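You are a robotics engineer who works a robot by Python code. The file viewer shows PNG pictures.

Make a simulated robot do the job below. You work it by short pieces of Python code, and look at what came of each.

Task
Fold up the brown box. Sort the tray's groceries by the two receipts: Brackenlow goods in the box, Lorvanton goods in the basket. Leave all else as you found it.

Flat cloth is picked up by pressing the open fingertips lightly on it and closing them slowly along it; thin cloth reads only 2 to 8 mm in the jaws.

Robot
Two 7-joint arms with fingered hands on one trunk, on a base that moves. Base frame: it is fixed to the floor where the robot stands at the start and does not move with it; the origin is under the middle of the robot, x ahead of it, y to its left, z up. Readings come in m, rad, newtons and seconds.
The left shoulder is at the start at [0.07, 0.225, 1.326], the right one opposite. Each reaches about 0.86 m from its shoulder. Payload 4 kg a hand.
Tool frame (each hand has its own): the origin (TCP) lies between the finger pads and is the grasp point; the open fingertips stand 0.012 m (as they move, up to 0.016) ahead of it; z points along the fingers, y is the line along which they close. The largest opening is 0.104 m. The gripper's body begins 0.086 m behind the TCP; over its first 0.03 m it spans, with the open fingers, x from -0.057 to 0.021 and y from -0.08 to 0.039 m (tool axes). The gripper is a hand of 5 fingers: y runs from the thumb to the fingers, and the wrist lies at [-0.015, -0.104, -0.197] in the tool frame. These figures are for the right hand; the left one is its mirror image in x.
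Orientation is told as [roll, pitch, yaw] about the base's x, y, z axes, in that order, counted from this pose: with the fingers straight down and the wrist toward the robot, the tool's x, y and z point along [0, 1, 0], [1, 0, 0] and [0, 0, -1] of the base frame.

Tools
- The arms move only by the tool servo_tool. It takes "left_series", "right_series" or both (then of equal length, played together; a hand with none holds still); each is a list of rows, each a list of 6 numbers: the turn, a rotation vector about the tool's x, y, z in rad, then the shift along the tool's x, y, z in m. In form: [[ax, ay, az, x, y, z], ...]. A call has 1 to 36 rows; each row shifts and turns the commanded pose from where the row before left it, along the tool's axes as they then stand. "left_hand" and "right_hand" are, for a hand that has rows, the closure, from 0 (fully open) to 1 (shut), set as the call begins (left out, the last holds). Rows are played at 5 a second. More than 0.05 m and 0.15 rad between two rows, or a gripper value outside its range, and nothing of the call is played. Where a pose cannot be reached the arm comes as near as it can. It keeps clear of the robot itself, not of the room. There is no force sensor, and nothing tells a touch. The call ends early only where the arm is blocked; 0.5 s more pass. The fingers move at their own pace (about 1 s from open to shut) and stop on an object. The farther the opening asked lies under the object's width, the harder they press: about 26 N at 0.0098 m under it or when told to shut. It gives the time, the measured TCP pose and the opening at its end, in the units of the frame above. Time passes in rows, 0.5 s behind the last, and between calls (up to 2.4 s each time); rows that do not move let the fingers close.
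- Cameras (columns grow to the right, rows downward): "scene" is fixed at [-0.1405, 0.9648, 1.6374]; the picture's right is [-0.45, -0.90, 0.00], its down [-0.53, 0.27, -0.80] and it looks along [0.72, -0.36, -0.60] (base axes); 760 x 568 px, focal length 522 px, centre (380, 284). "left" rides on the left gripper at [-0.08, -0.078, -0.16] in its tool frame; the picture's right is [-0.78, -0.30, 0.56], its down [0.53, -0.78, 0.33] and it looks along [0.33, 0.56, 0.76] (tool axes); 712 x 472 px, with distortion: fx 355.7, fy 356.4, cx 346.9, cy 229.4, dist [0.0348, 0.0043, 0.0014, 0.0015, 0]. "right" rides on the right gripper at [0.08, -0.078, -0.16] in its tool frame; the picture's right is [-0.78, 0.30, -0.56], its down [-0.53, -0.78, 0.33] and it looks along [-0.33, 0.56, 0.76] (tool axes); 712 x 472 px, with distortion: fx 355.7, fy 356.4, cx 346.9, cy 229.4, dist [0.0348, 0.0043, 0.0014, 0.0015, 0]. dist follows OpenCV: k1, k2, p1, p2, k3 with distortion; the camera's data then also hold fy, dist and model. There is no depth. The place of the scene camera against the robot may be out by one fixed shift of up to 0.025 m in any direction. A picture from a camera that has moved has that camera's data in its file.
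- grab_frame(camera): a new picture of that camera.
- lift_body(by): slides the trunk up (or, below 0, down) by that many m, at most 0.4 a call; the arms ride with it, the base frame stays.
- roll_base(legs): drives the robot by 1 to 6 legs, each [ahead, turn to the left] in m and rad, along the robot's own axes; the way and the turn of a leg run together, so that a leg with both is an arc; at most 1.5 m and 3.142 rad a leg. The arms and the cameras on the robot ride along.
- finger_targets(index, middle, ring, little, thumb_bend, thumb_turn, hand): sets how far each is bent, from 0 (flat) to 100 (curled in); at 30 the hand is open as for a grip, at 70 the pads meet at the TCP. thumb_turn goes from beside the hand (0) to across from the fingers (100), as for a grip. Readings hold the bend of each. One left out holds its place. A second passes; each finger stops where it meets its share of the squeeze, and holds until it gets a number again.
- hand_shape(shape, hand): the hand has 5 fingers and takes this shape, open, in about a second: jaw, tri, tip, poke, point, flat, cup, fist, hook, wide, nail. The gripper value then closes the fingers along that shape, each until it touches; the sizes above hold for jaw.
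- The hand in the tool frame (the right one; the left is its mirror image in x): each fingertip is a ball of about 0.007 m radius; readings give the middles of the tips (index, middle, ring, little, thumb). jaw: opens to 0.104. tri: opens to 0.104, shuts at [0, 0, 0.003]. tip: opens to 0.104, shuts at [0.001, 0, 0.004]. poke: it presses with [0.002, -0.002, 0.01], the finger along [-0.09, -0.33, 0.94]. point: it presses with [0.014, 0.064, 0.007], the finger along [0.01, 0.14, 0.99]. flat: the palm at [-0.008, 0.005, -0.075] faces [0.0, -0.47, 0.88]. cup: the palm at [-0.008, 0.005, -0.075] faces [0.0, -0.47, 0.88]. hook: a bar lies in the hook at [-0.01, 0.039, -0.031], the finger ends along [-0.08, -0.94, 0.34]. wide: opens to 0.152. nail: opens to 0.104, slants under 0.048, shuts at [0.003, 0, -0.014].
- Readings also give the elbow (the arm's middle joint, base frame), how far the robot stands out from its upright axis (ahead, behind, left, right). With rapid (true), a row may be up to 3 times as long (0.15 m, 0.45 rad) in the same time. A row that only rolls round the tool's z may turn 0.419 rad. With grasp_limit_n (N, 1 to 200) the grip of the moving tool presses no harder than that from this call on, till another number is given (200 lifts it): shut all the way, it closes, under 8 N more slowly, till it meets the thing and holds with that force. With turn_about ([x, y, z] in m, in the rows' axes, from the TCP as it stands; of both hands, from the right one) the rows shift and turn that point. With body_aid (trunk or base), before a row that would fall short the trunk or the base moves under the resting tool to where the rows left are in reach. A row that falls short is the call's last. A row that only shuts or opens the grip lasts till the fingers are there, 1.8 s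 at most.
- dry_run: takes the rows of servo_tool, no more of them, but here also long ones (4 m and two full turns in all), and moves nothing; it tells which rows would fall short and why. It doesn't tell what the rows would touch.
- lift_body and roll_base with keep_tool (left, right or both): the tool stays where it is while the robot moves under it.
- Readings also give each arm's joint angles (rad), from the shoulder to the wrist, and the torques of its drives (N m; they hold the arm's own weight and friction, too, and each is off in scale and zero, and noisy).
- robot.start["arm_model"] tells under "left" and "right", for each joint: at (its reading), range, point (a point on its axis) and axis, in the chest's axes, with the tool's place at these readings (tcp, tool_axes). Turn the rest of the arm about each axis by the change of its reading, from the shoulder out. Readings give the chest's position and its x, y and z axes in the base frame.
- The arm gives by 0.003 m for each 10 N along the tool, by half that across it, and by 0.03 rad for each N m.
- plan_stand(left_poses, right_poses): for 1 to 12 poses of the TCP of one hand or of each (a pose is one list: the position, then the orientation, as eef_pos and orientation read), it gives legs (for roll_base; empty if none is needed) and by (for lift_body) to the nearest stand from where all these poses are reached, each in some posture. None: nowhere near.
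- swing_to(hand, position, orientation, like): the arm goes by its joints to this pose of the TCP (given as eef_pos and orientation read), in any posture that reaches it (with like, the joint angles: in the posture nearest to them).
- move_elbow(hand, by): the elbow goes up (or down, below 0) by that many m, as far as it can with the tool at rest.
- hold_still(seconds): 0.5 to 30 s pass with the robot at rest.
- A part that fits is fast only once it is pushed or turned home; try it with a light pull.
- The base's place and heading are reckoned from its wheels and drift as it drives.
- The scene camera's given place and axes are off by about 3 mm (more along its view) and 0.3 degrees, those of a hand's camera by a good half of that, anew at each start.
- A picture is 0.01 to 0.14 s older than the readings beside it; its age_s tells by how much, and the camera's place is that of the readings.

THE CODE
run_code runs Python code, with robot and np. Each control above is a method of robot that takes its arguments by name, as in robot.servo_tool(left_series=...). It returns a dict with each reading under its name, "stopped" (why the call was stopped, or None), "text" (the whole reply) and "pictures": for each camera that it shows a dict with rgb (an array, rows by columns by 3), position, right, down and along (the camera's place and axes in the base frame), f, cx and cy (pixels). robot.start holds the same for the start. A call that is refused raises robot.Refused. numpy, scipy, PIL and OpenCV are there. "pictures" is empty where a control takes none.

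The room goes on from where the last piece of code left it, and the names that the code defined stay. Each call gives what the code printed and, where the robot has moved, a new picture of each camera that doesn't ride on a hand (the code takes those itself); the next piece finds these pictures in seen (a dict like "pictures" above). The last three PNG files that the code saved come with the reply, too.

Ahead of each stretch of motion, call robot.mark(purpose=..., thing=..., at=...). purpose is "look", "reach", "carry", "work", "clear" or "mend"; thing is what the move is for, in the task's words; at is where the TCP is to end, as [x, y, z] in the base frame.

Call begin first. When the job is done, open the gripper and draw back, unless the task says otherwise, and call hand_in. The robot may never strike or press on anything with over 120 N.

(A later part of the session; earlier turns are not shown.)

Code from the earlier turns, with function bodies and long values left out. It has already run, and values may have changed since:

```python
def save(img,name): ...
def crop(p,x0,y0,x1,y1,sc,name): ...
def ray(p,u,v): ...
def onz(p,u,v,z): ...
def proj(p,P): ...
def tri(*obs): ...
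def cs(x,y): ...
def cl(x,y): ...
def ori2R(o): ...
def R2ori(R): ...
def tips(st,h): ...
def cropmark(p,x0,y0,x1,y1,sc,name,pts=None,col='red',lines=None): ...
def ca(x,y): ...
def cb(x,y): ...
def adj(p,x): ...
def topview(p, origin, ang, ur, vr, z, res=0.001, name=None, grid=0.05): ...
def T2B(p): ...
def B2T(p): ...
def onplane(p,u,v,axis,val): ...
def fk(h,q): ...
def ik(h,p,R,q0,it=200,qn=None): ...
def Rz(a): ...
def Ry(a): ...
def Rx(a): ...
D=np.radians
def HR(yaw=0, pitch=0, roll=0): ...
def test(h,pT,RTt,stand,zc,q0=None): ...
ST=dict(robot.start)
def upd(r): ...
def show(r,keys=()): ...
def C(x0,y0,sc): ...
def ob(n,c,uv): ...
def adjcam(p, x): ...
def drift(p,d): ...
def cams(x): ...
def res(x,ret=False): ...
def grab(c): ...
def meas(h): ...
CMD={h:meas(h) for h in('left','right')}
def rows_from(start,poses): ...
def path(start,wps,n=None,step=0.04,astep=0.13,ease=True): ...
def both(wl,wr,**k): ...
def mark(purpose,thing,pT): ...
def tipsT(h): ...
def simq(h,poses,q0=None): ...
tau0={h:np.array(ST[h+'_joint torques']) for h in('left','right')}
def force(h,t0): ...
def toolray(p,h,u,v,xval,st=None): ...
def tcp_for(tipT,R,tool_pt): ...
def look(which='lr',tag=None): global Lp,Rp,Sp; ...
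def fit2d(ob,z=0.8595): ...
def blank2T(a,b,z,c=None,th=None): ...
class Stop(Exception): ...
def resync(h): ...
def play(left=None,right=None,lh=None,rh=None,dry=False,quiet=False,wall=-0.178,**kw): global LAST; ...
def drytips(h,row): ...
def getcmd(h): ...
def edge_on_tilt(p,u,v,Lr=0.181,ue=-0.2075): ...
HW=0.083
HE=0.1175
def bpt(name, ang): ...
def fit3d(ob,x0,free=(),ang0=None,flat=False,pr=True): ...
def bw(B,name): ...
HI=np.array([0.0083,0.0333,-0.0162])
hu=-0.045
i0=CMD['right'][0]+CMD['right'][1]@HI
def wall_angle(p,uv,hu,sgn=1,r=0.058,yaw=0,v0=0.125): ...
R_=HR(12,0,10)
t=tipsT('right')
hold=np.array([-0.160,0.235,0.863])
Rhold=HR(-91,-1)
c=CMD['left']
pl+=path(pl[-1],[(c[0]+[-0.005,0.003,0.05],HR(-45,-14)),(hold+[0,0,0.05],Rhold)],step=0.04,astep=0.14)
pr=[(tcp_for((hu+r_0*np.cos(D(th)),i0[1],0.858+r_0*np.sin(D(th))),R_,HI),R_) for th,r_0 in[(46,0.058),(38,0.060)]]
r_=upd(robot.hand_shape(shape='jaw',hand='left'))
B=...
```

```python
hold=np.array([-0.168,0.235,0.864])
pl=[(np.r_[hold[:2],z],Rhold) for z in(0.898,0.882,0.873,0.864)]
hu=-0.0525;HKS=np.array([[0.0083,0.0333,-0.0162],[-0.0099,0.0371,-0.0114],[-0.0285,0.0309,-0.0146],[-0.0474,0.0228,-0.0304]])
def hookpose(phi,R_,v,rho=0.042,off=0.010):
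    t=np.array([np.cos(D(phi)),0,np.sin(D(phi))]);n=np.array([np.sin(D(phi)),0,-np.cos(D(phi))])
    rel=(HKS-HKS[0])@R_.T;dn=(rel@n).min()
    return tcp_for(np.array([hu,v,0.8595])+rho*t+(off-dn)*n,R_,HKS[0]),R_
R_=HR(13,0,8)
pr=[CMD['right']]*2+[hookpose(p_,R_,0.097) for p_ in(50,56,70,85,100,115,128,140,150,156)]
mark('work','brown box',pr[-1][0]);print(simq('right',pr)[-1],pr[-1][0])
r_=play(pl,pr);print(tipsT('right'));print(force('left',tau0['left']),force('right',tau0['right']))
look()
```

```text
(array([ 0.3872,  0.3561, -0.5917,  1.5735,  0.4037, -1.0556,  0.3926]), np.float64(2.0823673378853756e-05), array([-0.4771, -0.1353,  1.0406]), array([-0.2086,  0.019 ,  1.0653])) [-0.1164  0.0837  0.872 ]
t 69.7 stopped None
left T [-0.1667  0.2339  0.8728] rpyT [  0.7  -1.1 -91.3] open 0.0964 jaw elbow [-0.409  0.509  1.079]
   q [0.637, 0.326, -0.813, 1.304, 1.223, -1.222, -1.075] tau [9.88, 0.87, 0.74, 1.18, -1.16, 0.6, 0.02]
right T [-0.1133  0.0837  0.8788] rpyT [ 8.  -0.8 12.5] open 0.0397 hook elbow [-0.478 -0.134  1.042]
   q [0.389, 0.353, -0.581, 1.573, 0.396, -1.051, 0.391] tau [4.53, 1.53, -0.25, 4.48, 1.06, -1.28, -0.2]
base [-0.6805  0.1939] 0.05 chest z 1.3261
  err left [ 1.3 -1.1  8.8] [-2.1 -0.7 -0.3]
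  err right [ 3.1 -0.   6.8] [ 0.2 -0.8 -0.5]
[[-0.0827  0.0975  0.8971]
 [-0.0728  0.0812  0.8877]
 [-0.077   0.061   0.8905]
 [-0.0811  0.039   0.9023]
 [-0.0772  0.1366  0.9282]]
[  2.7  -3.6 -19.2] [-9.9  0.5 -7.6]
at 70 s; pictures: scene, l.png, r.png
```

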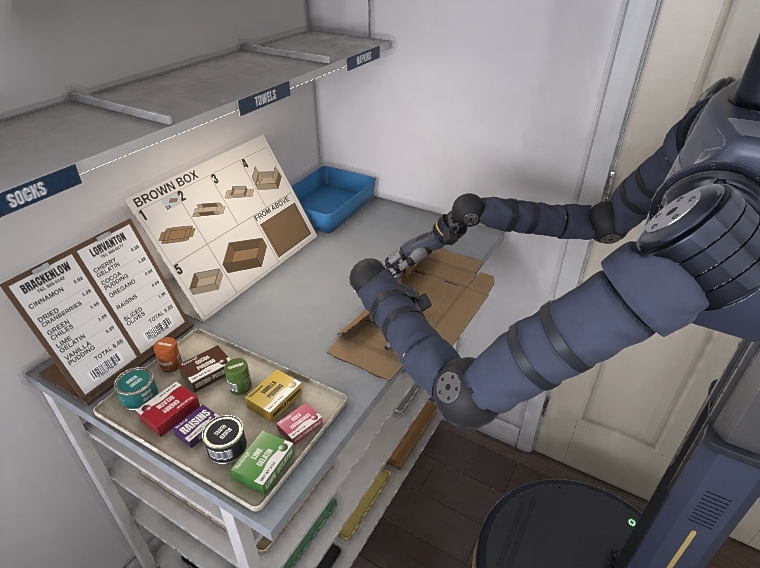

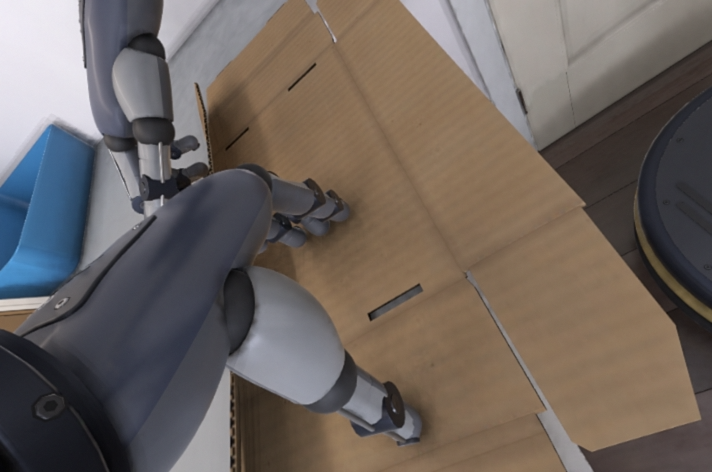

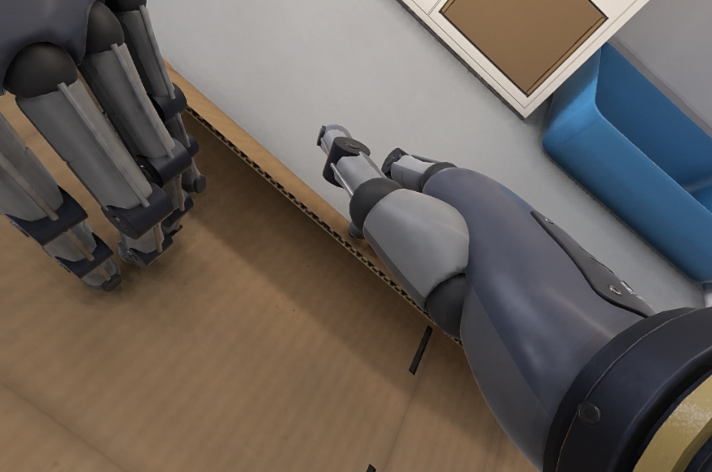

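```python
B=fit3d([('rootNL',Lp,(466,271)),('wNL',Lp,(586,205)),('sNL',Lp,(395,302)),('rootNR',Lp,(335,42)),('sNR',Lp,(302,77)),('sFR',Lp,(237,139)),('sFR',Rp,(421,350))],[-0.136,0.13,0.8595,0,0,0],flat=True)
for k in('rootFL','rootFR','rootNL','rootNR'): print(k,bw(B,k))
hu_=(B['c']+B['R']@[HW,0,0]);print(hu_)
for uv in[(200,119),(300,203),(400,290)]: print(wall_angle(Rp,uv,hu_[0],yaw=B['x'][5],v0=hu_[1]))
```

```text
c [-0.1381  0.1287  0.8594] rpy [ 0.   0.1 -1.2] {} res px [0.4 0.4 0.3 0.5 0.7 0.9 1.6]
rootFL [-0.0517  0.2445  0.8593]
rootFR [-0.0565  0.0095  0.8593]
rootNL [-0.2197  0.2479  0.8596]
rootNR [-0.2245  0.0129  0.8595]
[-0.0551  0.127   0.8593]
[(138.9, 0.195), (-68.6, 0.239)]
[(137.8, 0.131), (-66.8, 0.136)]
[(137.8, 0.061), (-66.8, 0.024)]
at 70 s; pictures: none, as the robot has not moved
```

```python
c=CMD['right']
pr=[(c[0]+np.array([-0.013,0,-0.006])*f,c[1]) for f in(0.35,0.7,1)]
r_=play(None,pr);print(tipsT('right'));print(force('left',tau0['left']),force('right',tau0['right']))
look()
```

```text
t 72.8 stopped None
left T [-0.1675  0.2331  0.8725] rpyT [  0.6  -1.  -91.5] open 0.096 jaw elbow [-0.408  0.509  1.08 ]
   q [0.639, 0.325, -0.815, 1.302, 1.223, -1.222, -1.075] tau [10.82, 2.42, 1.2, 1.45, -1.45, 0.65, 0.08]
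right T [-0.1242  0.0834  0.8774] rpyT [ 8.1 -1.4 12.4] open 0.0397 hook elbow [-0.486 -0.139  1.039]
   q [0.353, 0.363, -0.578, 1.614, 0.375, -1.044, 0.407] tau [0.75, 1.46, -2.77, 2.39, 1.7, -2.17, -0.22]
base [-0.6805  0.1939] -0.07 chest z 1.3253
  err left [ 0.5 -1.9  8.5] [-2.  -0.5 -0.5]
  err right [ 5.1 -0.3 11.4] [ 0.4 -1.4 -0.6]
[[-0.093   0.0968  0.8954]
 [-0.0857  0.0794  0.8876]
 [-0.0874  0.0597  0.8891]
 [-0.0923  0.0385  0.9011]
 [-0.0886  0.1361  0.9273]]
[  3.4  -1.5 -17.4] [-12.4   2.3 -13.7]
at 73 s; pictures: scene, l.png, r.png
```

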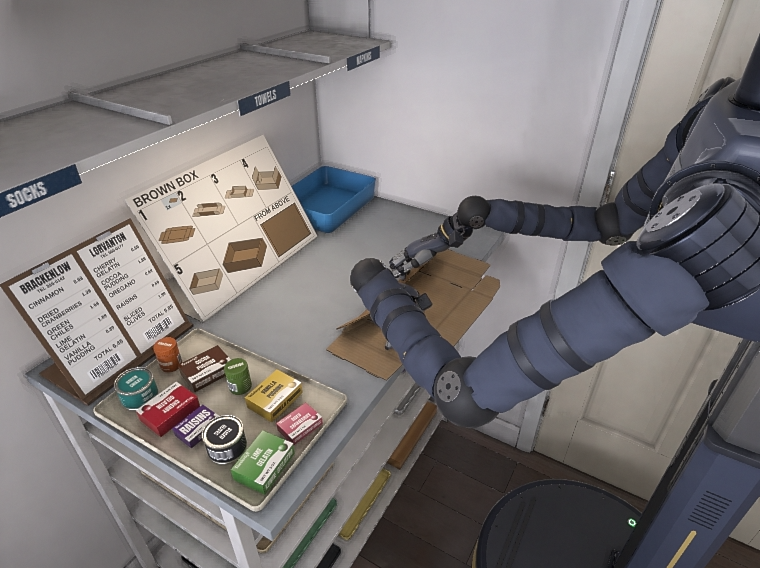

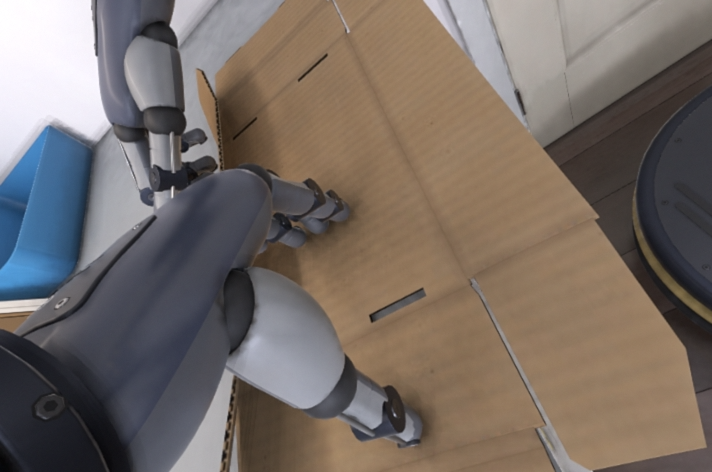

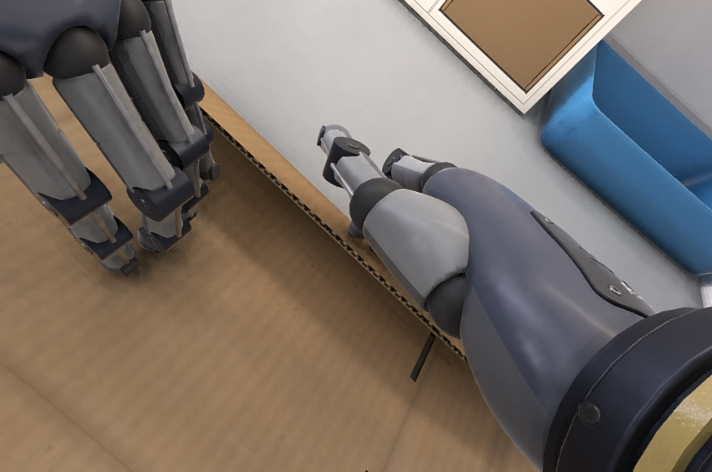

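```python
B=fit3d([('rootNL',Lp,(470,278)),('wNL',Lp,(599,217)),('sNL',Lp,(397,305)),('rootNR',Lp,(348,33)),('sNR',Lp,(313,67)),('sFR',Lp,(245,128))],[-0.136,0.13,0.8595,0,0,0],flat=True)
hu_=(B['c']+B['R']@[HW,0,0]);print(hu_)
for uv in[(220,129),(320,219),(420,314)]: print(wall_angle(Rp,uv,hu_[0],yaw=B['x'][5],v0=hu_[1]))
hu=hu_[0]+np.tan(D(B['x'][5]))*0.03
R_=HR(11,0,8)
pr=[hookpose(p_,R_,0.097) for p_ in(142,125,105,85)]+[hookpose(68,R_,0.097,rho=0.05,off=0.012)]
e_=pr[-1][0];pr+=[(e_+[0.008,0,0.02],HR(8,0,6)),(e_+[0.008,0,0.05],HR(5,0,3))]
mark('clear','brown box',pr[-1][0])
r_=play(None,pr);print(tipsT('right'))
look()
```

```text
c [-0.1453  0.1278  0.8608] rpy [-0.1 -0.  -4.4] {} res px [0.7 0.7 0.3 0.8 0.9 0.7]
[-0.0626  0.1214  0.8608]
[(140.9, 0.184), (-69.2, 0.223)]
[(139.1, 0.116), (-66.3, 0.114)]
[(139.1, 0.043), (-66.3, -0.003)]
t 75.5 stopped None
left T [-0.1682  0.2309  0.8733] rpyT [  0.5  -1.3 -91.5] open 0.0961 jaw elbow [-0.408  0.51   1.078]
   q [0.639, 0.323, -0.815, 1.302, 1.225, -1.222, -1.073] tau [9.46, 5.7, 1.52, 0.07, -1.84, 0.04, 0.01]
right T [-0.0573  0.0848  0.9324] rpyT [ 2.9 -0.2  5. ] open 0.0399 hook elbow [-0.421 -0.101  1.065]
   q [0.576, 0.246, -0.585, 1.47, 0.26, -1.232, 0.49] tau [15.28, -0.14, 3.77, 6.83, -0.36, 0.8, -0.01]
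base [-0.6805  0.1939] 0.05 chest z 1.3252
  err left [-0.2 -4.1  9.3] [-2.3 -0.5 -0.5]
  err right [-0.4  0.1 -1.1] [-0.1 -0.2  0. ]
[[-0.0246  0.095   0.9484]
 [-0.019   0.0772  0.9414]
 [-0.0236  0.0578  0.9462]
 [-0.0311  0.0386  0.9601]
 [-0.0144  0.1368  0.9771]]
at 76 s; pictures: scene, l.png, r.png
```

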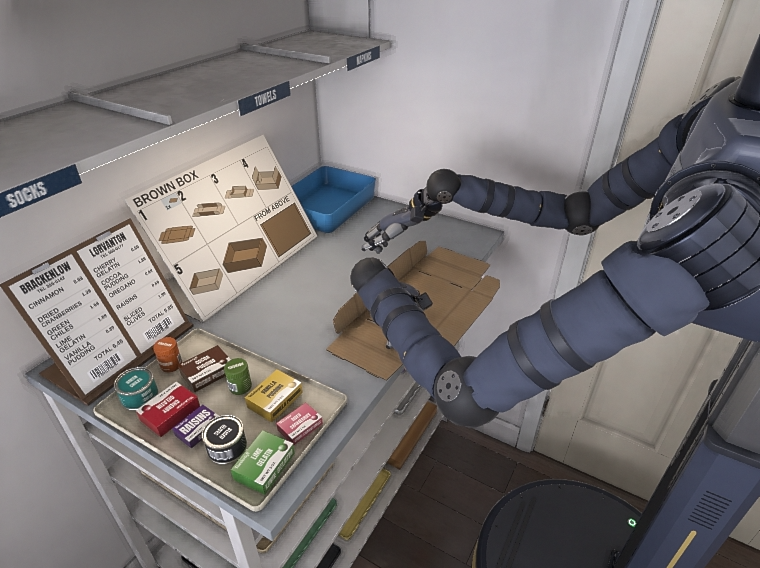

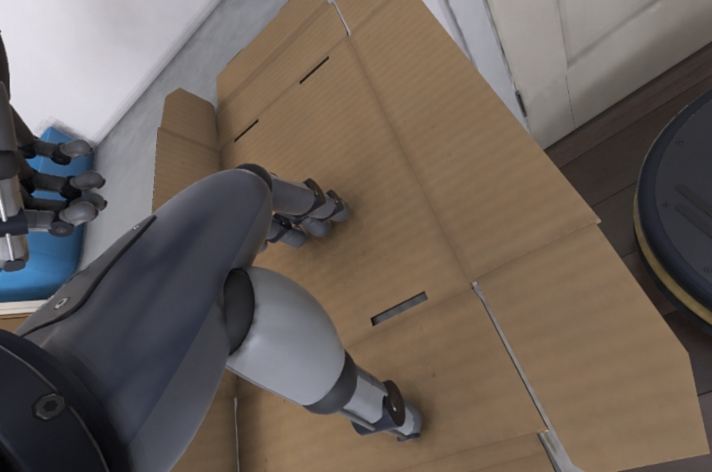

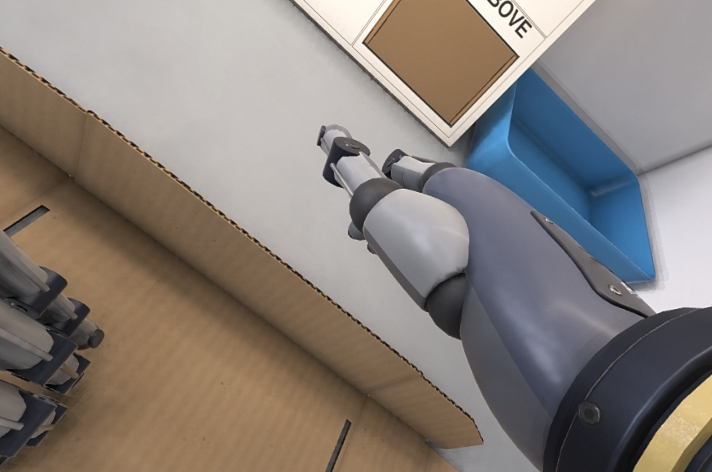

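```python
B=fit3d([('rootNL',Lp,(473,281)),('wNL',Lp,(601,221)),('sNL',Lp,(399,309)),('rootNR',Lp,(349,36)),('sNR',Lp,(314,70)),('sFR',Lp,(246,130)),('wFR',Lp,(158,128)),('wFL',Rp,(89,111)),('rootFL',Rp,(71,177)),('rootFR',Rp,(366,394)),('wFR',Rp,(423,374))],[-0.145,0.128,0.8595,0,0,-4],free=('F',),ang0=dict(F=80),flat=True)
for k in('rootFL','rootFR','rootNL','rootNR','wNL','wNR'): print(k,bw(B,k))
```

```text
c [-0.1467  0.1276  0.8593] rpy [-0.4  0.5 -4.4] {'F': 77.7} res px [1.  0.4 2.2 1.6 1.1 2.3 1.7 3.5 3.9 1.6 1.5]
rootFL [-0.054   0.2384  0.8576]
rootFR [-0.0718  0.0041  0.8594]
rootNL [-0.2215  0.2511  0.8592]
rootNR [-0.2393  0.0168  0.861 ]
wNL [-0.2784  0.2555  0.8598]
wNR [-0.2962  0.0212  0.8615]
at 76 s; pictures: none, as the robot has not moved
```

```python
TJ=np.array([0.0,-0.0592,0.002])
def thumbN(phi,pitch,hu,v,rho=0.044,yaw=0,extra=0):
    al=90-pitch;d=0.0025+(0.009/np.cos(D(al-phi))+(0.058-rho)*np.tan(D(al-phi)) if phi<al else 0.009)+extra
    t=np.array([-np.cos(D(phi)),0,np.sin(D(phi))]);n=np.array([-np.sin(D(phi)),0,-np.cos(D(phi))])
    R_=HR(yaw,pitch);return tcp_for(np.array([hu,v,0.8595])+rho*t+d*n,R_,TJ),R_
hN=-0.2325;vN=0.097
p0,R0_=thumbN(0,48,hN,vN,extra=0.005)
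Ra=HR(0,25)
wr=[(tcp_for((-0.24,vN,0.935),Ra,TJ),Ra),(tcp_for((-0.315,vN,0.875),HR(0,43),TJ),HR(0,43)),(p0+[-0.03,0,0.002],R0_),(p0,R0_)]
pr=path(CMD['right'],wr,step=0.04)
sq=simq('right',pr);print(len(pr));[print(o[0].round(2),o[2].round(3)) for o in sq[::3]+[sq[-1]]]
fold=[thumbN(p_,pt,hN,vN) for p_,pt in[(8,48),(22,47),(38,45),(54,42),(70,39),(86,36),(102,33),(117,31),(130,30),(140,30),(146,30)]]
[print(o[0].round(2),o[2].round(3)) for o in simq('right',fold,sq[-1][0])[::3]]
d=play(None,pr+fold,dry=True)
```

```text
9
[ 0.51  0.27 -0.59  1.62  0.19 -1.25  0.55] [-0.444 -0.108  1.053]
[ 0.08  0.35 -0.69  2.09 -0.44 -1.14  0.86] [-0.572 -0.132  1.014]
[-0.31  0.38 -0.75  1.92 -1.45 -0.8   1.61] [-0.697 -0.138  1.024]
[-0.22  0.34 -0.75  1.74 -1.57 -0.78  1.79] [-0.668 -0.127  1.014]
[-0.24  0.35 -0.74  1.81 -1.53 -0.78  1.73] [-0.674 -0.129  1.016]
[-0.22  0.32 -0.67  1.99 -1.13 -0.76  1.3 ] [-0.669 -0.122  1.013]
[-0.05  0.31 -0.66  2.   -0.71 -0.9   0.99] [-0.614 -0.12   1.007]
[ 0.05  0.3  -0.65  1.91 -0.59 -0.91  0.94] [-0.583 -0.114  1.007]
every row is in reach
right fingertips at the last pose, as now bent (base frame): [[0.697, 0.447, 0.955], [0.712, 0.436, 0.952], [0.716, 0.415, 0.953], [0.712, 0.392, 0.961], [0.674, 0.482, 0.985]]
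at 78 s; pictures: scene
```

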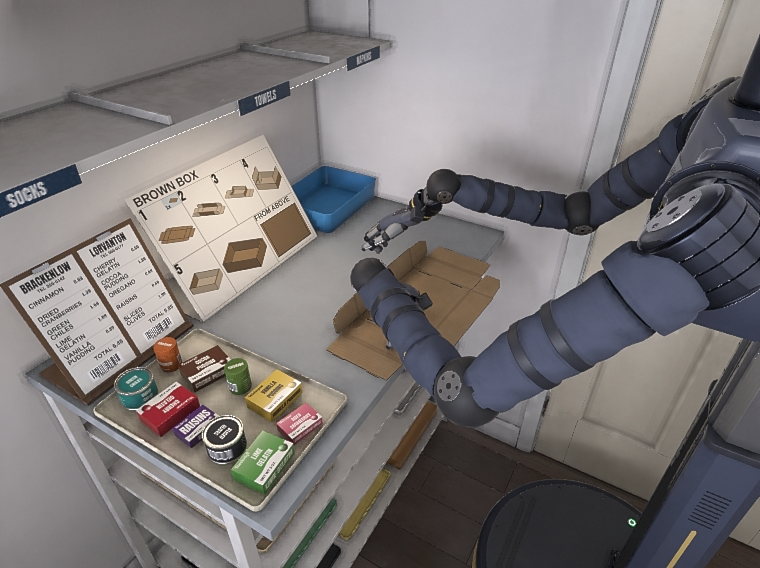

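```python
mark('reach','brown box',p0)
r_=upd(robot.hand_shape(shape='jaw',hand='right'))
hold=np.array([-0.145,0.228,0.861]);Rhold=HR(-94,-2)
c=CMD['left']
pl=[(c[0]+[0,0,0.008],c[1]),(c[0]+[0.003,0,0.017],c[1]),(hold+[-0.006,0.002,0.022],Rhold),(hold+[0,0,0.016],Rhold),(hold+[0,0,0.007],Rhold),(hold,Rhold)]
pr=path(CMD['right'],wr,step=0.033)
r_=play(pl,pr);print(tipsT('right'))
tau0['right']=np.array(ST['right_joint torques'])
look()
```

```text
t 81.9 stopped None
left T [-0.1436  0.2278  0.8722] rpyT [  0.7  -0.6 -94.2] open 0.0941 jaw elbow [-0.387  0.489  1.089]
   q [0.714, 0.257, -0.819, 1.147, 1.248, -1.248, -1.18] tau [7.56, -0.14, -1.23, 0.66, -1.42, 0.81, 0.04]
right T [-0.2382  0.096   0.8732] rpyT [ -0.3 -48.    0.1] open 0.0988 jaw elbow [-0.657 -0.133  1.017]
   q [-0.199, 0.361, -0.778, 1.738, -1.552, -0.81, 1.796] tau [3.83, 1.29, 1.77, 7.58, -0.95, -0.37, -0.04]
base [-0.6806  0.1939] 0.05 chest z 1.3261
  err left [ 1.4 -0.2 11.2] [-2.7 -0.6 -0.2]
  err right [ 0.2 -1.   0.6] [-0.2  0.  -0.2]
[[-0.1977  0.1026  0.914 ]
 [-0.1962  0.0844  0.9137]
 [-0.1985  0.0684  0.9172]
 [-0.2144  0.0529  0.929 ]
 [-0.2777  0.0956  0.8277]]
at 82 s; pictures: scene, l.png, r.png
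```

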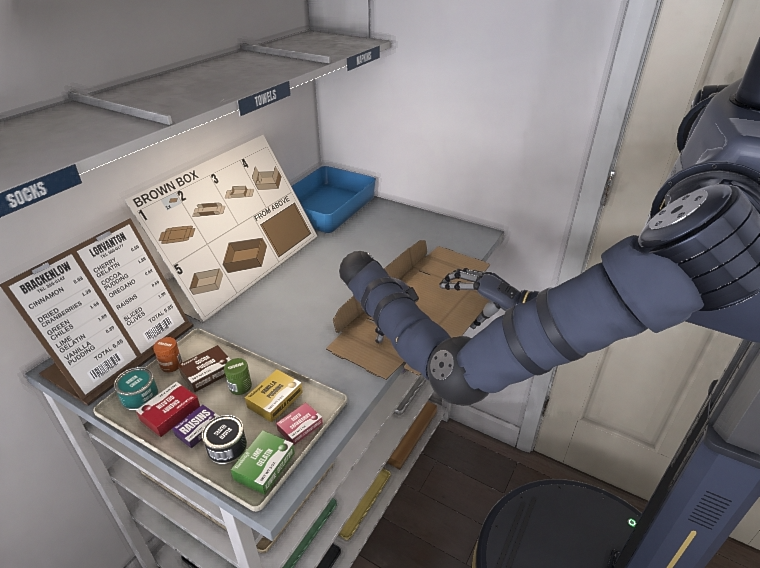

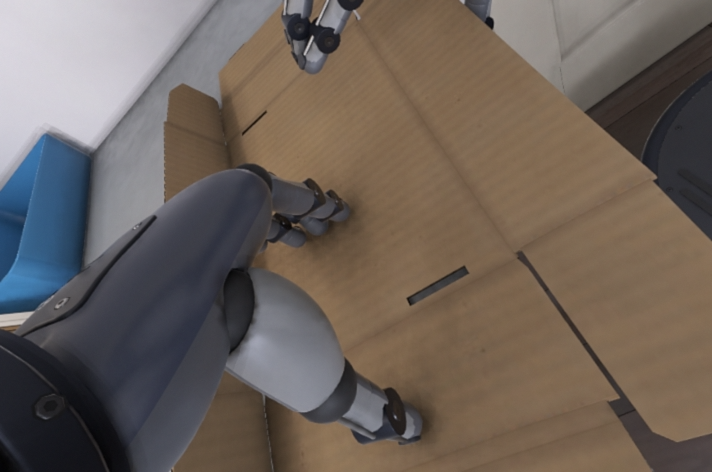

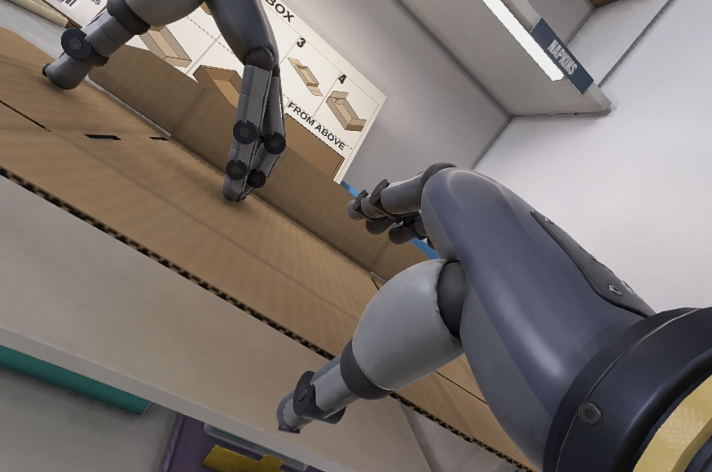

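```python
mark('work','brown box',fold[-2][0])
r_=play(None,[thumbN(0,48,hN,vN,rho=0.042)]+[thumbN(p_,pt,hN,vN,rho=0.042) for p_,pt in[(12,48),(26,47),(41,45),(56,42),(71,39),(86,36)]]);print(tipsT('right')[4],force('right',tau0['right']))
look()
```

```text
t 83.9 stopped None
left T [-0.1394  0.2216  0.8727] rpyT [  1.   -0.5 -93.3] open 0.0941 jaw elbow [-0.388  0.487  1.091]
   q [0.714, 0.253, -0.82, 1.15, 1.237, -1.234, -1.162] tau [5.99, 5.47, -2.59, -0.29, -1.72, -3.03, -0.02]
right T [-0.1986  0.0956  0.9356] rpyT [ -0.1 -36.1  -0. ] open 0.1025 jaw elbow [-0.62  -0.131  1.012]
   q [-0.084, 0.358, -0.702, 2.005, -0.84, -0.876, 1.124] tau [4.76, 1.2, 1.92, 7.62, -0.95, 0.61, 0.04]
base [-0.6805  0.1939] -0.07 chest z 1.3253
  err left [ 5.6 -6.4 11.7] [-2.5 -0.9  0.7]
  err right [ 1.6 -1.4 -1.4] [-0.  -0.1 -0. ]
[-0.2453  0.0959  0.8995] [ 5.8  3.6 -0.9]
at 84 s; pictures: scene, l.png, r.png
```

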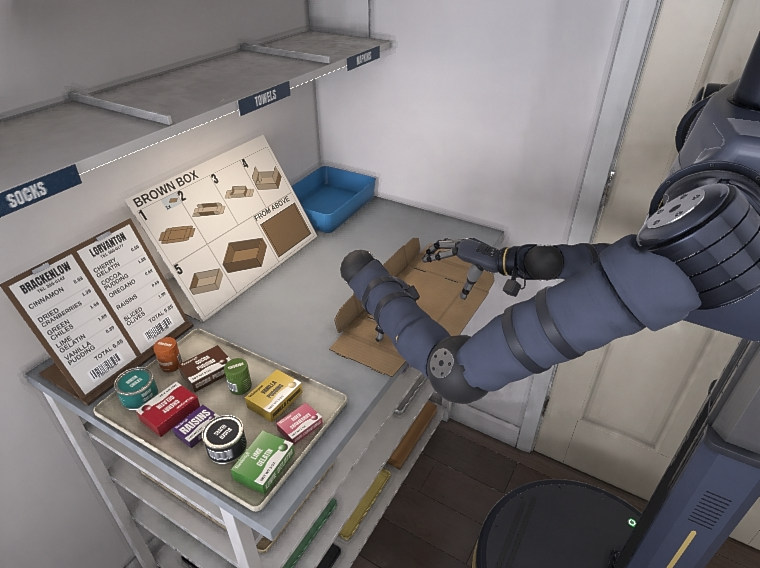

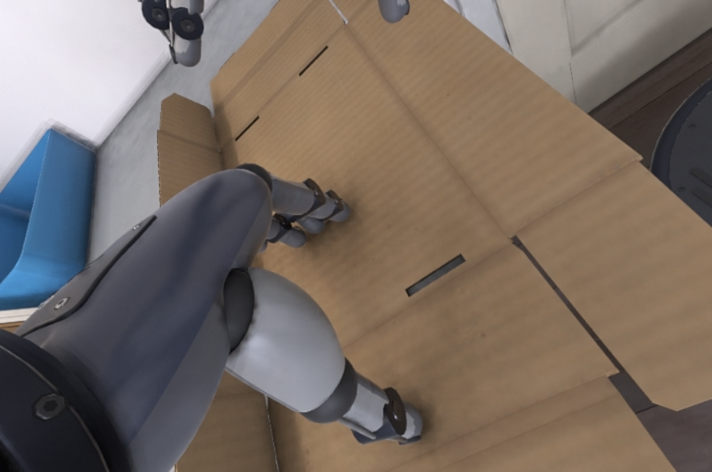

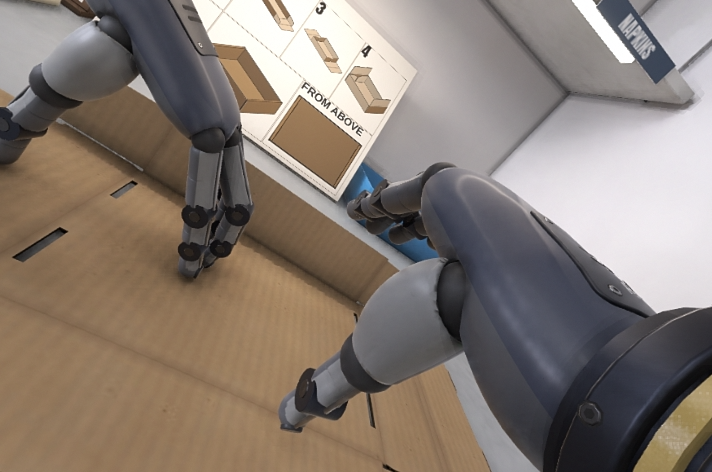

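```python
B=fit3d([('rootNL',Lp,(515,236)),('wNL',Lp,(644,157)),('sNL',Lp,(435,275)),('rootNR',Lp,(346,23)),('sNR',Lp,(313,61)),('sFR',Lp,(247,128)),('wFR',Lp,(157,130)),('sNL',Rp,(40,244)),('sFL',Rp,(124,189)),('rootFL',Rp,(143,171))],[-0.135,0.128,0.8595,0,0,0],free=('F','N'),ang0=dict(F=78),flat=True)
for k in('rootFL','rootFR','rootNL','rootNR','wNL','wNR'): print(k,bw(B,k))
print(tipsT('left'))
```

```text
c [-0.1348  0.1178  0.8606] rpy [ 0.2 -0.3 -1. ] {'F': 74.9, 'N': -0.8} res px [3.8 1.9 2.  1.9 1.6 1.3 0.7 3.6 2.  2.5]
rootFL [-0.0488  0.2338  0.8613]
rootFR [-0.0528 -0.0011  0.8606]
rootNL [-0.2167  0.2367  0.8606]
rootNR [-0.2208  0.0017  0.8598]
wNL [-0.2737  0.2377  0.8595]
wNR [-0.2777  0.0027  0.8588]
[[-0.149   0.1631  0.8701]
 [-0.1303  0.1577  0.8699]
 [-0.1146  0.1619  0.8738]
 [-0.0997  0.1627  0.8938]
 [-0.1365  0.2809  0.8711]]
at 84 s; pictures: none, as the robot has not moved
```

```python
hN=-0.2188;vN=0.100
def thumbN(phi,pitch,hu,v,rho=0.042,d=0.0115,yaw=0):
    t=np.array([-np.cos(D(phi)),0,np.sin(D(phi))]);n=np.array([-np.sin(D(phi)),0,-np.cos(D(phi))])
    R_=HR(yaw,pitch);return tcp_for(np.array([hu,v,0.8595])+rho*t+d*n,R_,TJ),R_
p0,R0_=thumbN(0,80,hN,vN,rho=0.038,d=0.022)
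wr=[(tcp_for((-0.292,vN,0.885),HR(0,55),TJ),HR(0,55)),(tcp_for((-0.302,vN,0.845),HR(0,73),TJ),HR(0,73)),(p0,R0_)]
pr=path(CMD['right'],wr,step=0.03)
fold=[thumbN(p_,pt,hN,vN,rho=r_0,d=d_) for p_,pt,r_0,d_ in[(5,80,0.038,0.016),(18,80,0.038,0.013),(32,78,0.039,0.0115),(46,72,0.040,0.0115),(60,65,0.041,0.0115)]]
sq=simq('right',pr+fold);[print(o[0].round(2),o[2].round(3),o[3].round(3)) for o in sq[::3]+[sq[len(pr)-1]]]
d=robot.dry_run(right_series=rows_from(CMD['right'],pr+fold));print(d['text'][:200])
mark('mend','brown box',p0)
c=CMD['left'];pl=[(c[0]+np.array([0.004,-0.005,-0.004])*f,c[1]) for f in(0.5,1)]
r_=play(pl,pr);print(tipsT('right'))
tau0['right']=np.array(ST['right_joint torques'])
look()
```

```text
[-0.15  0.35 -0.71  2.01 -1.   -0.83  1.22] [-0.645 -0.131  1.012] [-0.421  0.083  1.022]
[-0.29  0.39 -0.81  1.84 -1.84 -0.91  1.93] [-0.688 -0.141  1.023] [-0.492  0.085  0.939]
[-0.13  0.32 -0.92  1.38 -2.21 -1.29  2.35] [-0.642 -0.118  1.008] [-0.481  0.085  0.837]
[-0.11  0.32 -0.91  1.42 -2.21 -1.27  2.34] [-0.634 -0.12   1.008] [-0.463  0.085  0.849]
[-0.19  0.35 -0.78  1.75 -1.91 -0.9   2.01] [-0.659 -0.129  1.013] [-0.449  0.085  0.932]
[-0.08  0.29 -0.92  1.31 -2.22 -1.32  2.39] [-0.626 -0.11   1.005] [-0.461  0.085  0.828]
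every row is in reach
right fingertips at the last pose, as now bent (base frame): [[0.639, 0.411, 0.995], [0.65, 0.398, 0.996], [0.656, 0.382, 0.998], [0.649, 0.359, 1.004], [0.6, 0.379, 0.889]]
t 88.8 stopped None
left T [-0.1388  0.2189  0.8729] rpyT [  1.   -1.3 -94.2] open 0.0941 jaw elbow [-0.384  0.483  1.093]
   q [0.723, 0.236, -0.817, 1.117, 1.255, -1.239, -1.196] tau [5.94, 3.4, -3.13, -1.83, -2.58, 0.17, -0.06]
right T [-0.2502  0.1011  0.8961] rpyT [ -0.5 -80.3   0.6] open 0.1035 jaw elbow [-0.621 -0.11   1.004]
   q [-0.066, 0.295, -0.937, 1.293, -2.213, -1.328, 2.393] tau [3.42, 0.48, 1.04, 6.31, -0.71, -0.71, -0.05]
base [-0.6806  0.1939] 0.05 chest z 1.3258
  err left [ 2.2 -4.1 15.9] [-3.4 -0.8 -0.2]
  err right [-1.7  1.1 -0. ] [-0.1 -0.3  0.1]
[[-0.2379  0.1078  0.9522]
 [-0.2364  0.0896  0.9528]
 [-0.2401  0.0736  0.9545]
 [-0.2597  0.058   0.9559]
 [-0.2578  0.1011  0.8358]]
at 89 s; pictures: scene, l.png, r.png
```

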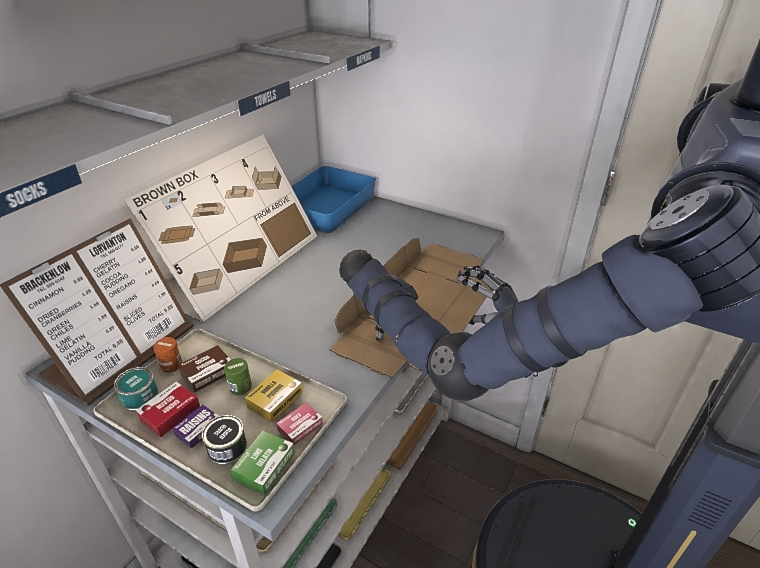

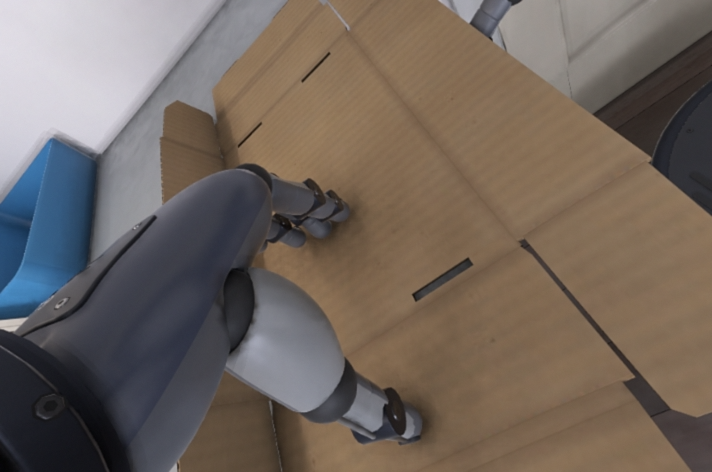

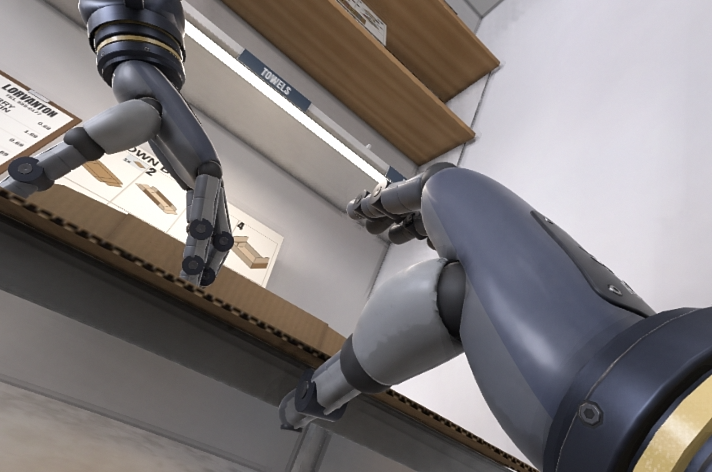

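```python
mark('work','brown box',fold[-1][0])
r_=play(None,fold);print(tipsT('right')[4],force('right',tau0['right']))
look()
```

```text
t 90.4 stopped None
left T [-0.1386  0.2202  0.8725] rpyT [  1.1  -1.  -94.1] open 0.0937 jaw elbow [-0.384  0.483  1.093]
   q [0.723, 0.237, -0.819, 1.115, 1.251, -1.239, -1.196] tau [5.47, 1.54, -3.36, -1.82, -2.28, 0.14, -0.02]
right T [-0.2273  0.0981  0.9436] rpyT [ -0.3 -65.1   0.2] open 0.1035 jaw elbow [-0.653 -0.132  1.013]
   q [-0.178, 0.361, -0.792, 1.742, -1.899, -0.916, 2.021] tau [6.6, -0.98, 1.7, 10.24, -1.83, -0.89, 0.25]
base [-0.6806  0.1939] 0.05 chest z 1.3257
  err left [ 2.4 -2.8 15.5] [-3.1 -0.9 -0.2]
  err right [-1.2 -1.9 -0.2] [-0.1 -0.1 -0. ]
[-0.2513  0.0972  0.8871] [2.2 2.7 7.3]
at 90 s; pictures: scene, l.png, r.png
```

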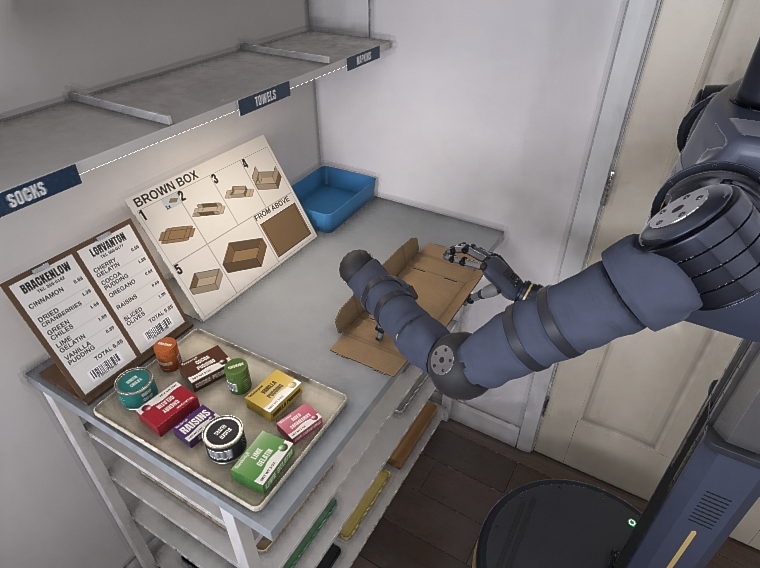

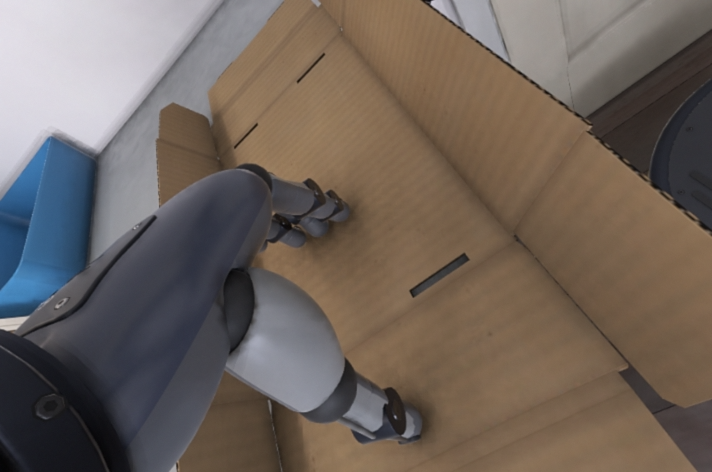

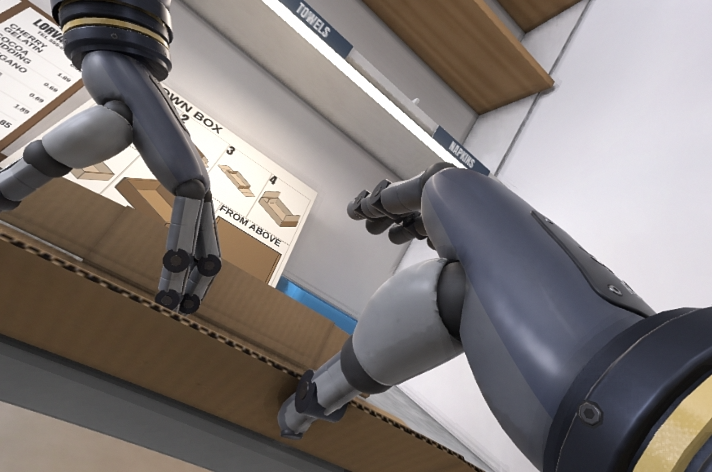

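```python
B=fit3d([('rootNL',Lp,(515,235)),('wNL',Lp,(590,129)),('sNL',Lp,(439,275)),('rootNR',Lp,(342,30)),('sNR',Lp,(310,68)),('sFR',Lp,(245,135)),('wFR',Lp,(156,139))],[-0.135,0.118,0.8595,0,0,0],free=('F','N'),ang0=dict(F=78,N=55),flat=True)
for k in('rootNL','rootNR','wNL','wNR'): print(k,bw(B,k))
```

```text
c [-0.1348  0.1178  0.86  ] rpy [-0.6  0.   0.2] {'F': 77.3, 'N': 46.5} res px [0.2 0.5 0.4 0.7 0.6 1.1 0.6]
rootNL [-0.2193  0.235   0.8587]
rootNR [-0.2183 -0.      0.8613]
wNL [-0.2582  0.2353  0.9009]
wNR [-0.2572  0.0003  0.9035]
at 90 s; pictures: none, as the robot has not moved
```

```python
hN=-0.2183
fold2=[thumbN(p_,pt,hN,vN,rho=r_0,d=0.006) for p_,pt,r_0 in[(62,60,0.042),(78,54,0.043),(94,48,0.044),(109,43,0.044),(123,39,0.044),(135,36,0.044),(144,35,0.044)]]
mark('work','brown box',fold2[-1][0])
r_=play(None,fold2);print(tipsT('right')[4],force('right',tau0['right']))
look()
```

```text
t 92.4 stopped None
left T [-0.1385  0.2216  0.8713] rpyT [  1.3  -0.8 -93.7] open 0.0932 jaw elbow [-0.384  0.483  1.093]
   q [0.724, 0.234, -0.82, 1.112, 1.243, -1.232, -1.185] tau [5.35, 1.96, -4.32, -0.74, -1.81, -1.73, 0.09]
right T [-0.1414  0.1002  0.9307] rpyT [ -0.1 -34.6   0.4] open 0.0997 jaw elbow [-0.585 -0.103  1.005]
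   q [0.03, 0.251, -0.611, 1.847, -0.7, -0.792, 0.984] tau [9.13, 0.52, 2.8, 5.86, -0.77, 0.82, -0.01]
base [-0.6806  0.1939] -0.07 chest z 1.3256
  err left [ 2.5 -1.4 14.3] [-2.9 -1.1  0.3]
  err right [-2.5  0.2  4.9] [-0.   0.4  0.4]
[-0.1879  0.1007  0.8962] [18.6  5.3 -3.5]
at 92 s; pictures: scene, l.png, r.png
```

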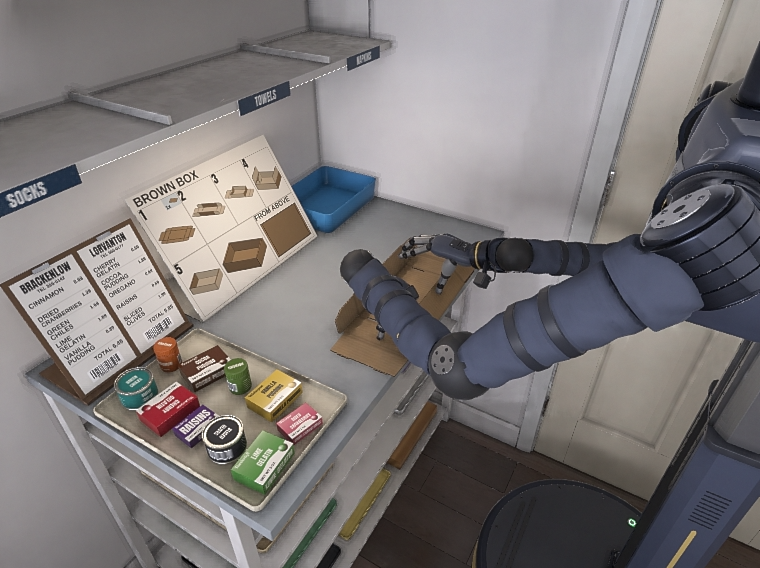

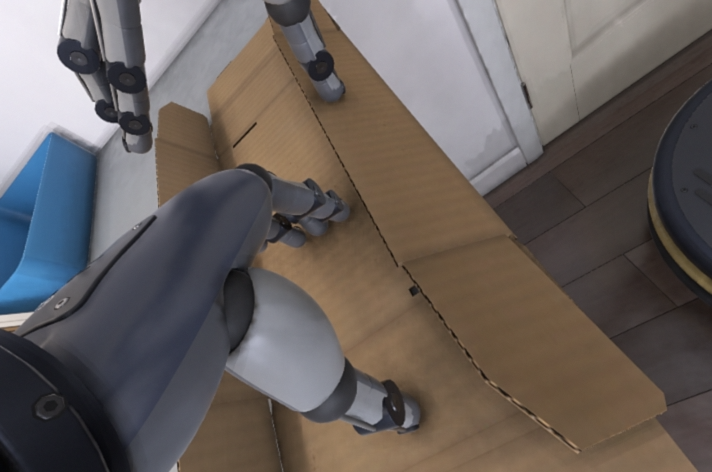

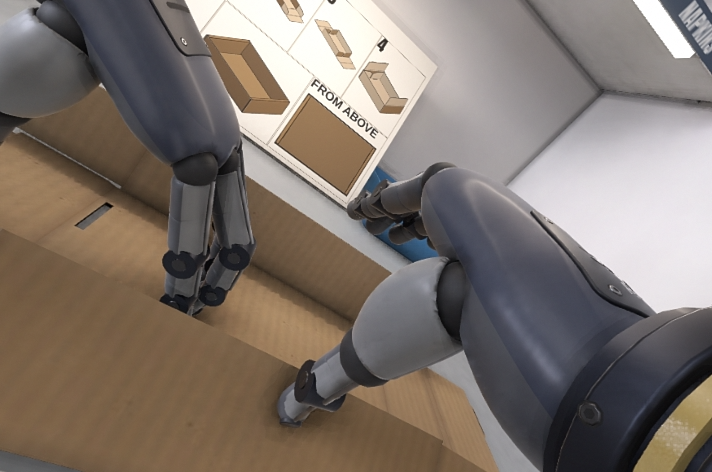

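```python
B=fit3d([('rootNL',Lp,(512,235)),('wNL',Lp,(399,267)),('sFR',Lp,(245,135)),('wFR',Lp,(156,139)),('sFL',Rp,(94,215)),('wNR',Rp,(441,441)),('tNL',Lp,(579,452))],[-0.135,0.118,0.8595,0,0,0],free=('F','N'),ang0=dict(F=78,N=135),flat=True)
```

```text
c [-0.1308  0.1189  0.8599] rpy [-0.1 -0.3  1.4] {'F': 81.1, 'N': 137.6} res px [1.7 1.4 3.7 1.5 5.2 2.3 3.5]
at 92 s; pictures: none, as the robot has not moved
```

```python
B=dict(c=np.array([-0.133,0.118,0.8595]),R=Rz(D(0.7)),a=dict(F=78,N=78))
def earpt(B,W,E,w,e,r,d,n):
    sa=-1 if W=='N' else 1;sb=1 if E=='L' else -1;w=D(w);e=D(e)
    b=HE+d*np.cos(e)+n*np.sin(e);nn=d*np.sin(e)-n*np.cos(e)
    return B['c']+B['R']@np.array([sa*(HW+r*np.cos(w)-nn*np.sin(w)),sb*b,r*np.sin(w)+nn*np.cos(w)])
def TH_(p,R_,h='right'): return (tcp_for(p,R_,TJ),R_)
rel=[thumbN(p_,pt,hN,vN,rho=0.044,d=0.006) for p_,pt in[(132,35),(112,35),(90,34)]]
Re=HR(-10,30)
wps=[TH_((-0.243,0.08,0.897),HR(-3,33)),TH_(earpt(B,'N','R',78,0,0.03,0.02,0.020),Re),TH_(earpt(B,'N','R',78,0,0.03,0.048,0.016),Re)]
pr=rel+path(rel[-1],wps,step=0.04,ease=False)
sw=[TH_(earpt(B,'N','R',w,e,0.028,0.048,0.008),HR(-10,pt)) for w,e,pt in[(80,10,30),(84,32,30),(87,55,29),(87,78,28),(84,100,27),(80,120,26),(76,135,25),(73,143,25)]]
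sq=simq('right',pr+sw);[print(o[0].round(2),o[2].round(3)) for o in sq[::3]]
for p_,R_ in sw: print((p_+R_@TJ).round(3),(p_+R_@[-0.011,0.059,0.004]).round(3))
```

```text
[ 0.02  0.25 -0.61  1.86 -0.72 -0.8   0.99] [-0.593 -0.099  1.004]
[-0.12  0.3  -0.59  2.   -0.75 -0.87  1.  ] [-0.637 -0.115  1.008]
[-0.17  0.45 -0.43  2.02 -0.61 -0.85  1.06] [-0.648 -0.164  1.026]
[-0.05  0.5  -0.41  1.92 -0.48 -0.82  1.03] [-0.613 -0.18   1.032]
[ 0.1   0.39 -0.49  1.83 -0.44 -0.93  0.96] [-0.568 -0.146  1.021]
[ 0.08  0.34 -0.53  1.89 -0.47 -1.02  0.93] [-0.573 -0.128  1.014]
[-0.218 -0.049  0.887] [-0.118 -0.078  0.945]
[-0.198 -0.045  0.889] [-0.099 -0.074  0.947]
[-0.181 -0.034  0.889] [-0.08  -0.063  0.945]
[-0.171 -0.018  0.89 ] [-0.069 -0.047  0.944]
[-0.169  0.001  0.892] [-0.066 -0.029  0.944]
[-0.175  0.017  0.895] [-0.071 -0.012  0.945]
[-0.183  0.028  0.896] [-0.079 -0.001  0.944]
[-0.189  0.033  0.897] [-0.085  0.004  0.945]
at 92 s; pictures: none, as the robot has not moved
```

```python
Re=HR(-18,30)
wps=[TH_((-0.243,0.08,0.897),HR(-4,33)),TH_(earpt(B,'N','R',78,0,0.03,0.02,0.020),HR(-16,30)),TH_(earpt(B,'N','R',78,0,0.028,0.048,0.016),Re)]
pr=rel+path(rel[-1],wps,step=0.04,ease=False)
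mark('reach','brown box',pr[-1][0])
r_=play(None,pr);print(tipsT('right')[4])
look()
```

```text
t 94.7 stopped None
left T [-0.1375  0.2183  0.8719] rpyT [  1.1  -1.  -93.7] open 0.1014 jaw elbow [-0.384  0.483  1.091]
   q [0.723, 0.236, -0.819, 1.117, 1.246, -1.234, -1.185] tau [5.12, 3.08, -4.44, -2.2, -2.33, -1.55, 0.01]
right T [-0.1884 -0.0648  0.9156] rpyT [ -0.1 -30.3 -17.8] open 0.1039 jaw elbow [-0.65  -0.159  1.02 ]
   q [-0.187, 0.422, -0.358, 2.0, -0.656, -0.911, 1.105] tau [5.47, 3.53, 2.31, 7.12, -0.96, 0.43, -0.07]
base [-0.6806  0.1939] 0.05 chest z 1.325
  err left [ 3.5 -4.7 14.9] [-3.  -0.9  0.3]
  err right [-0.8 -0.5  0.7] [-0.1 -0.2  0.2]
[-0.2368 -0.0492  0.8831]
at 95 s; pictures: scene, l.png, r.png
```

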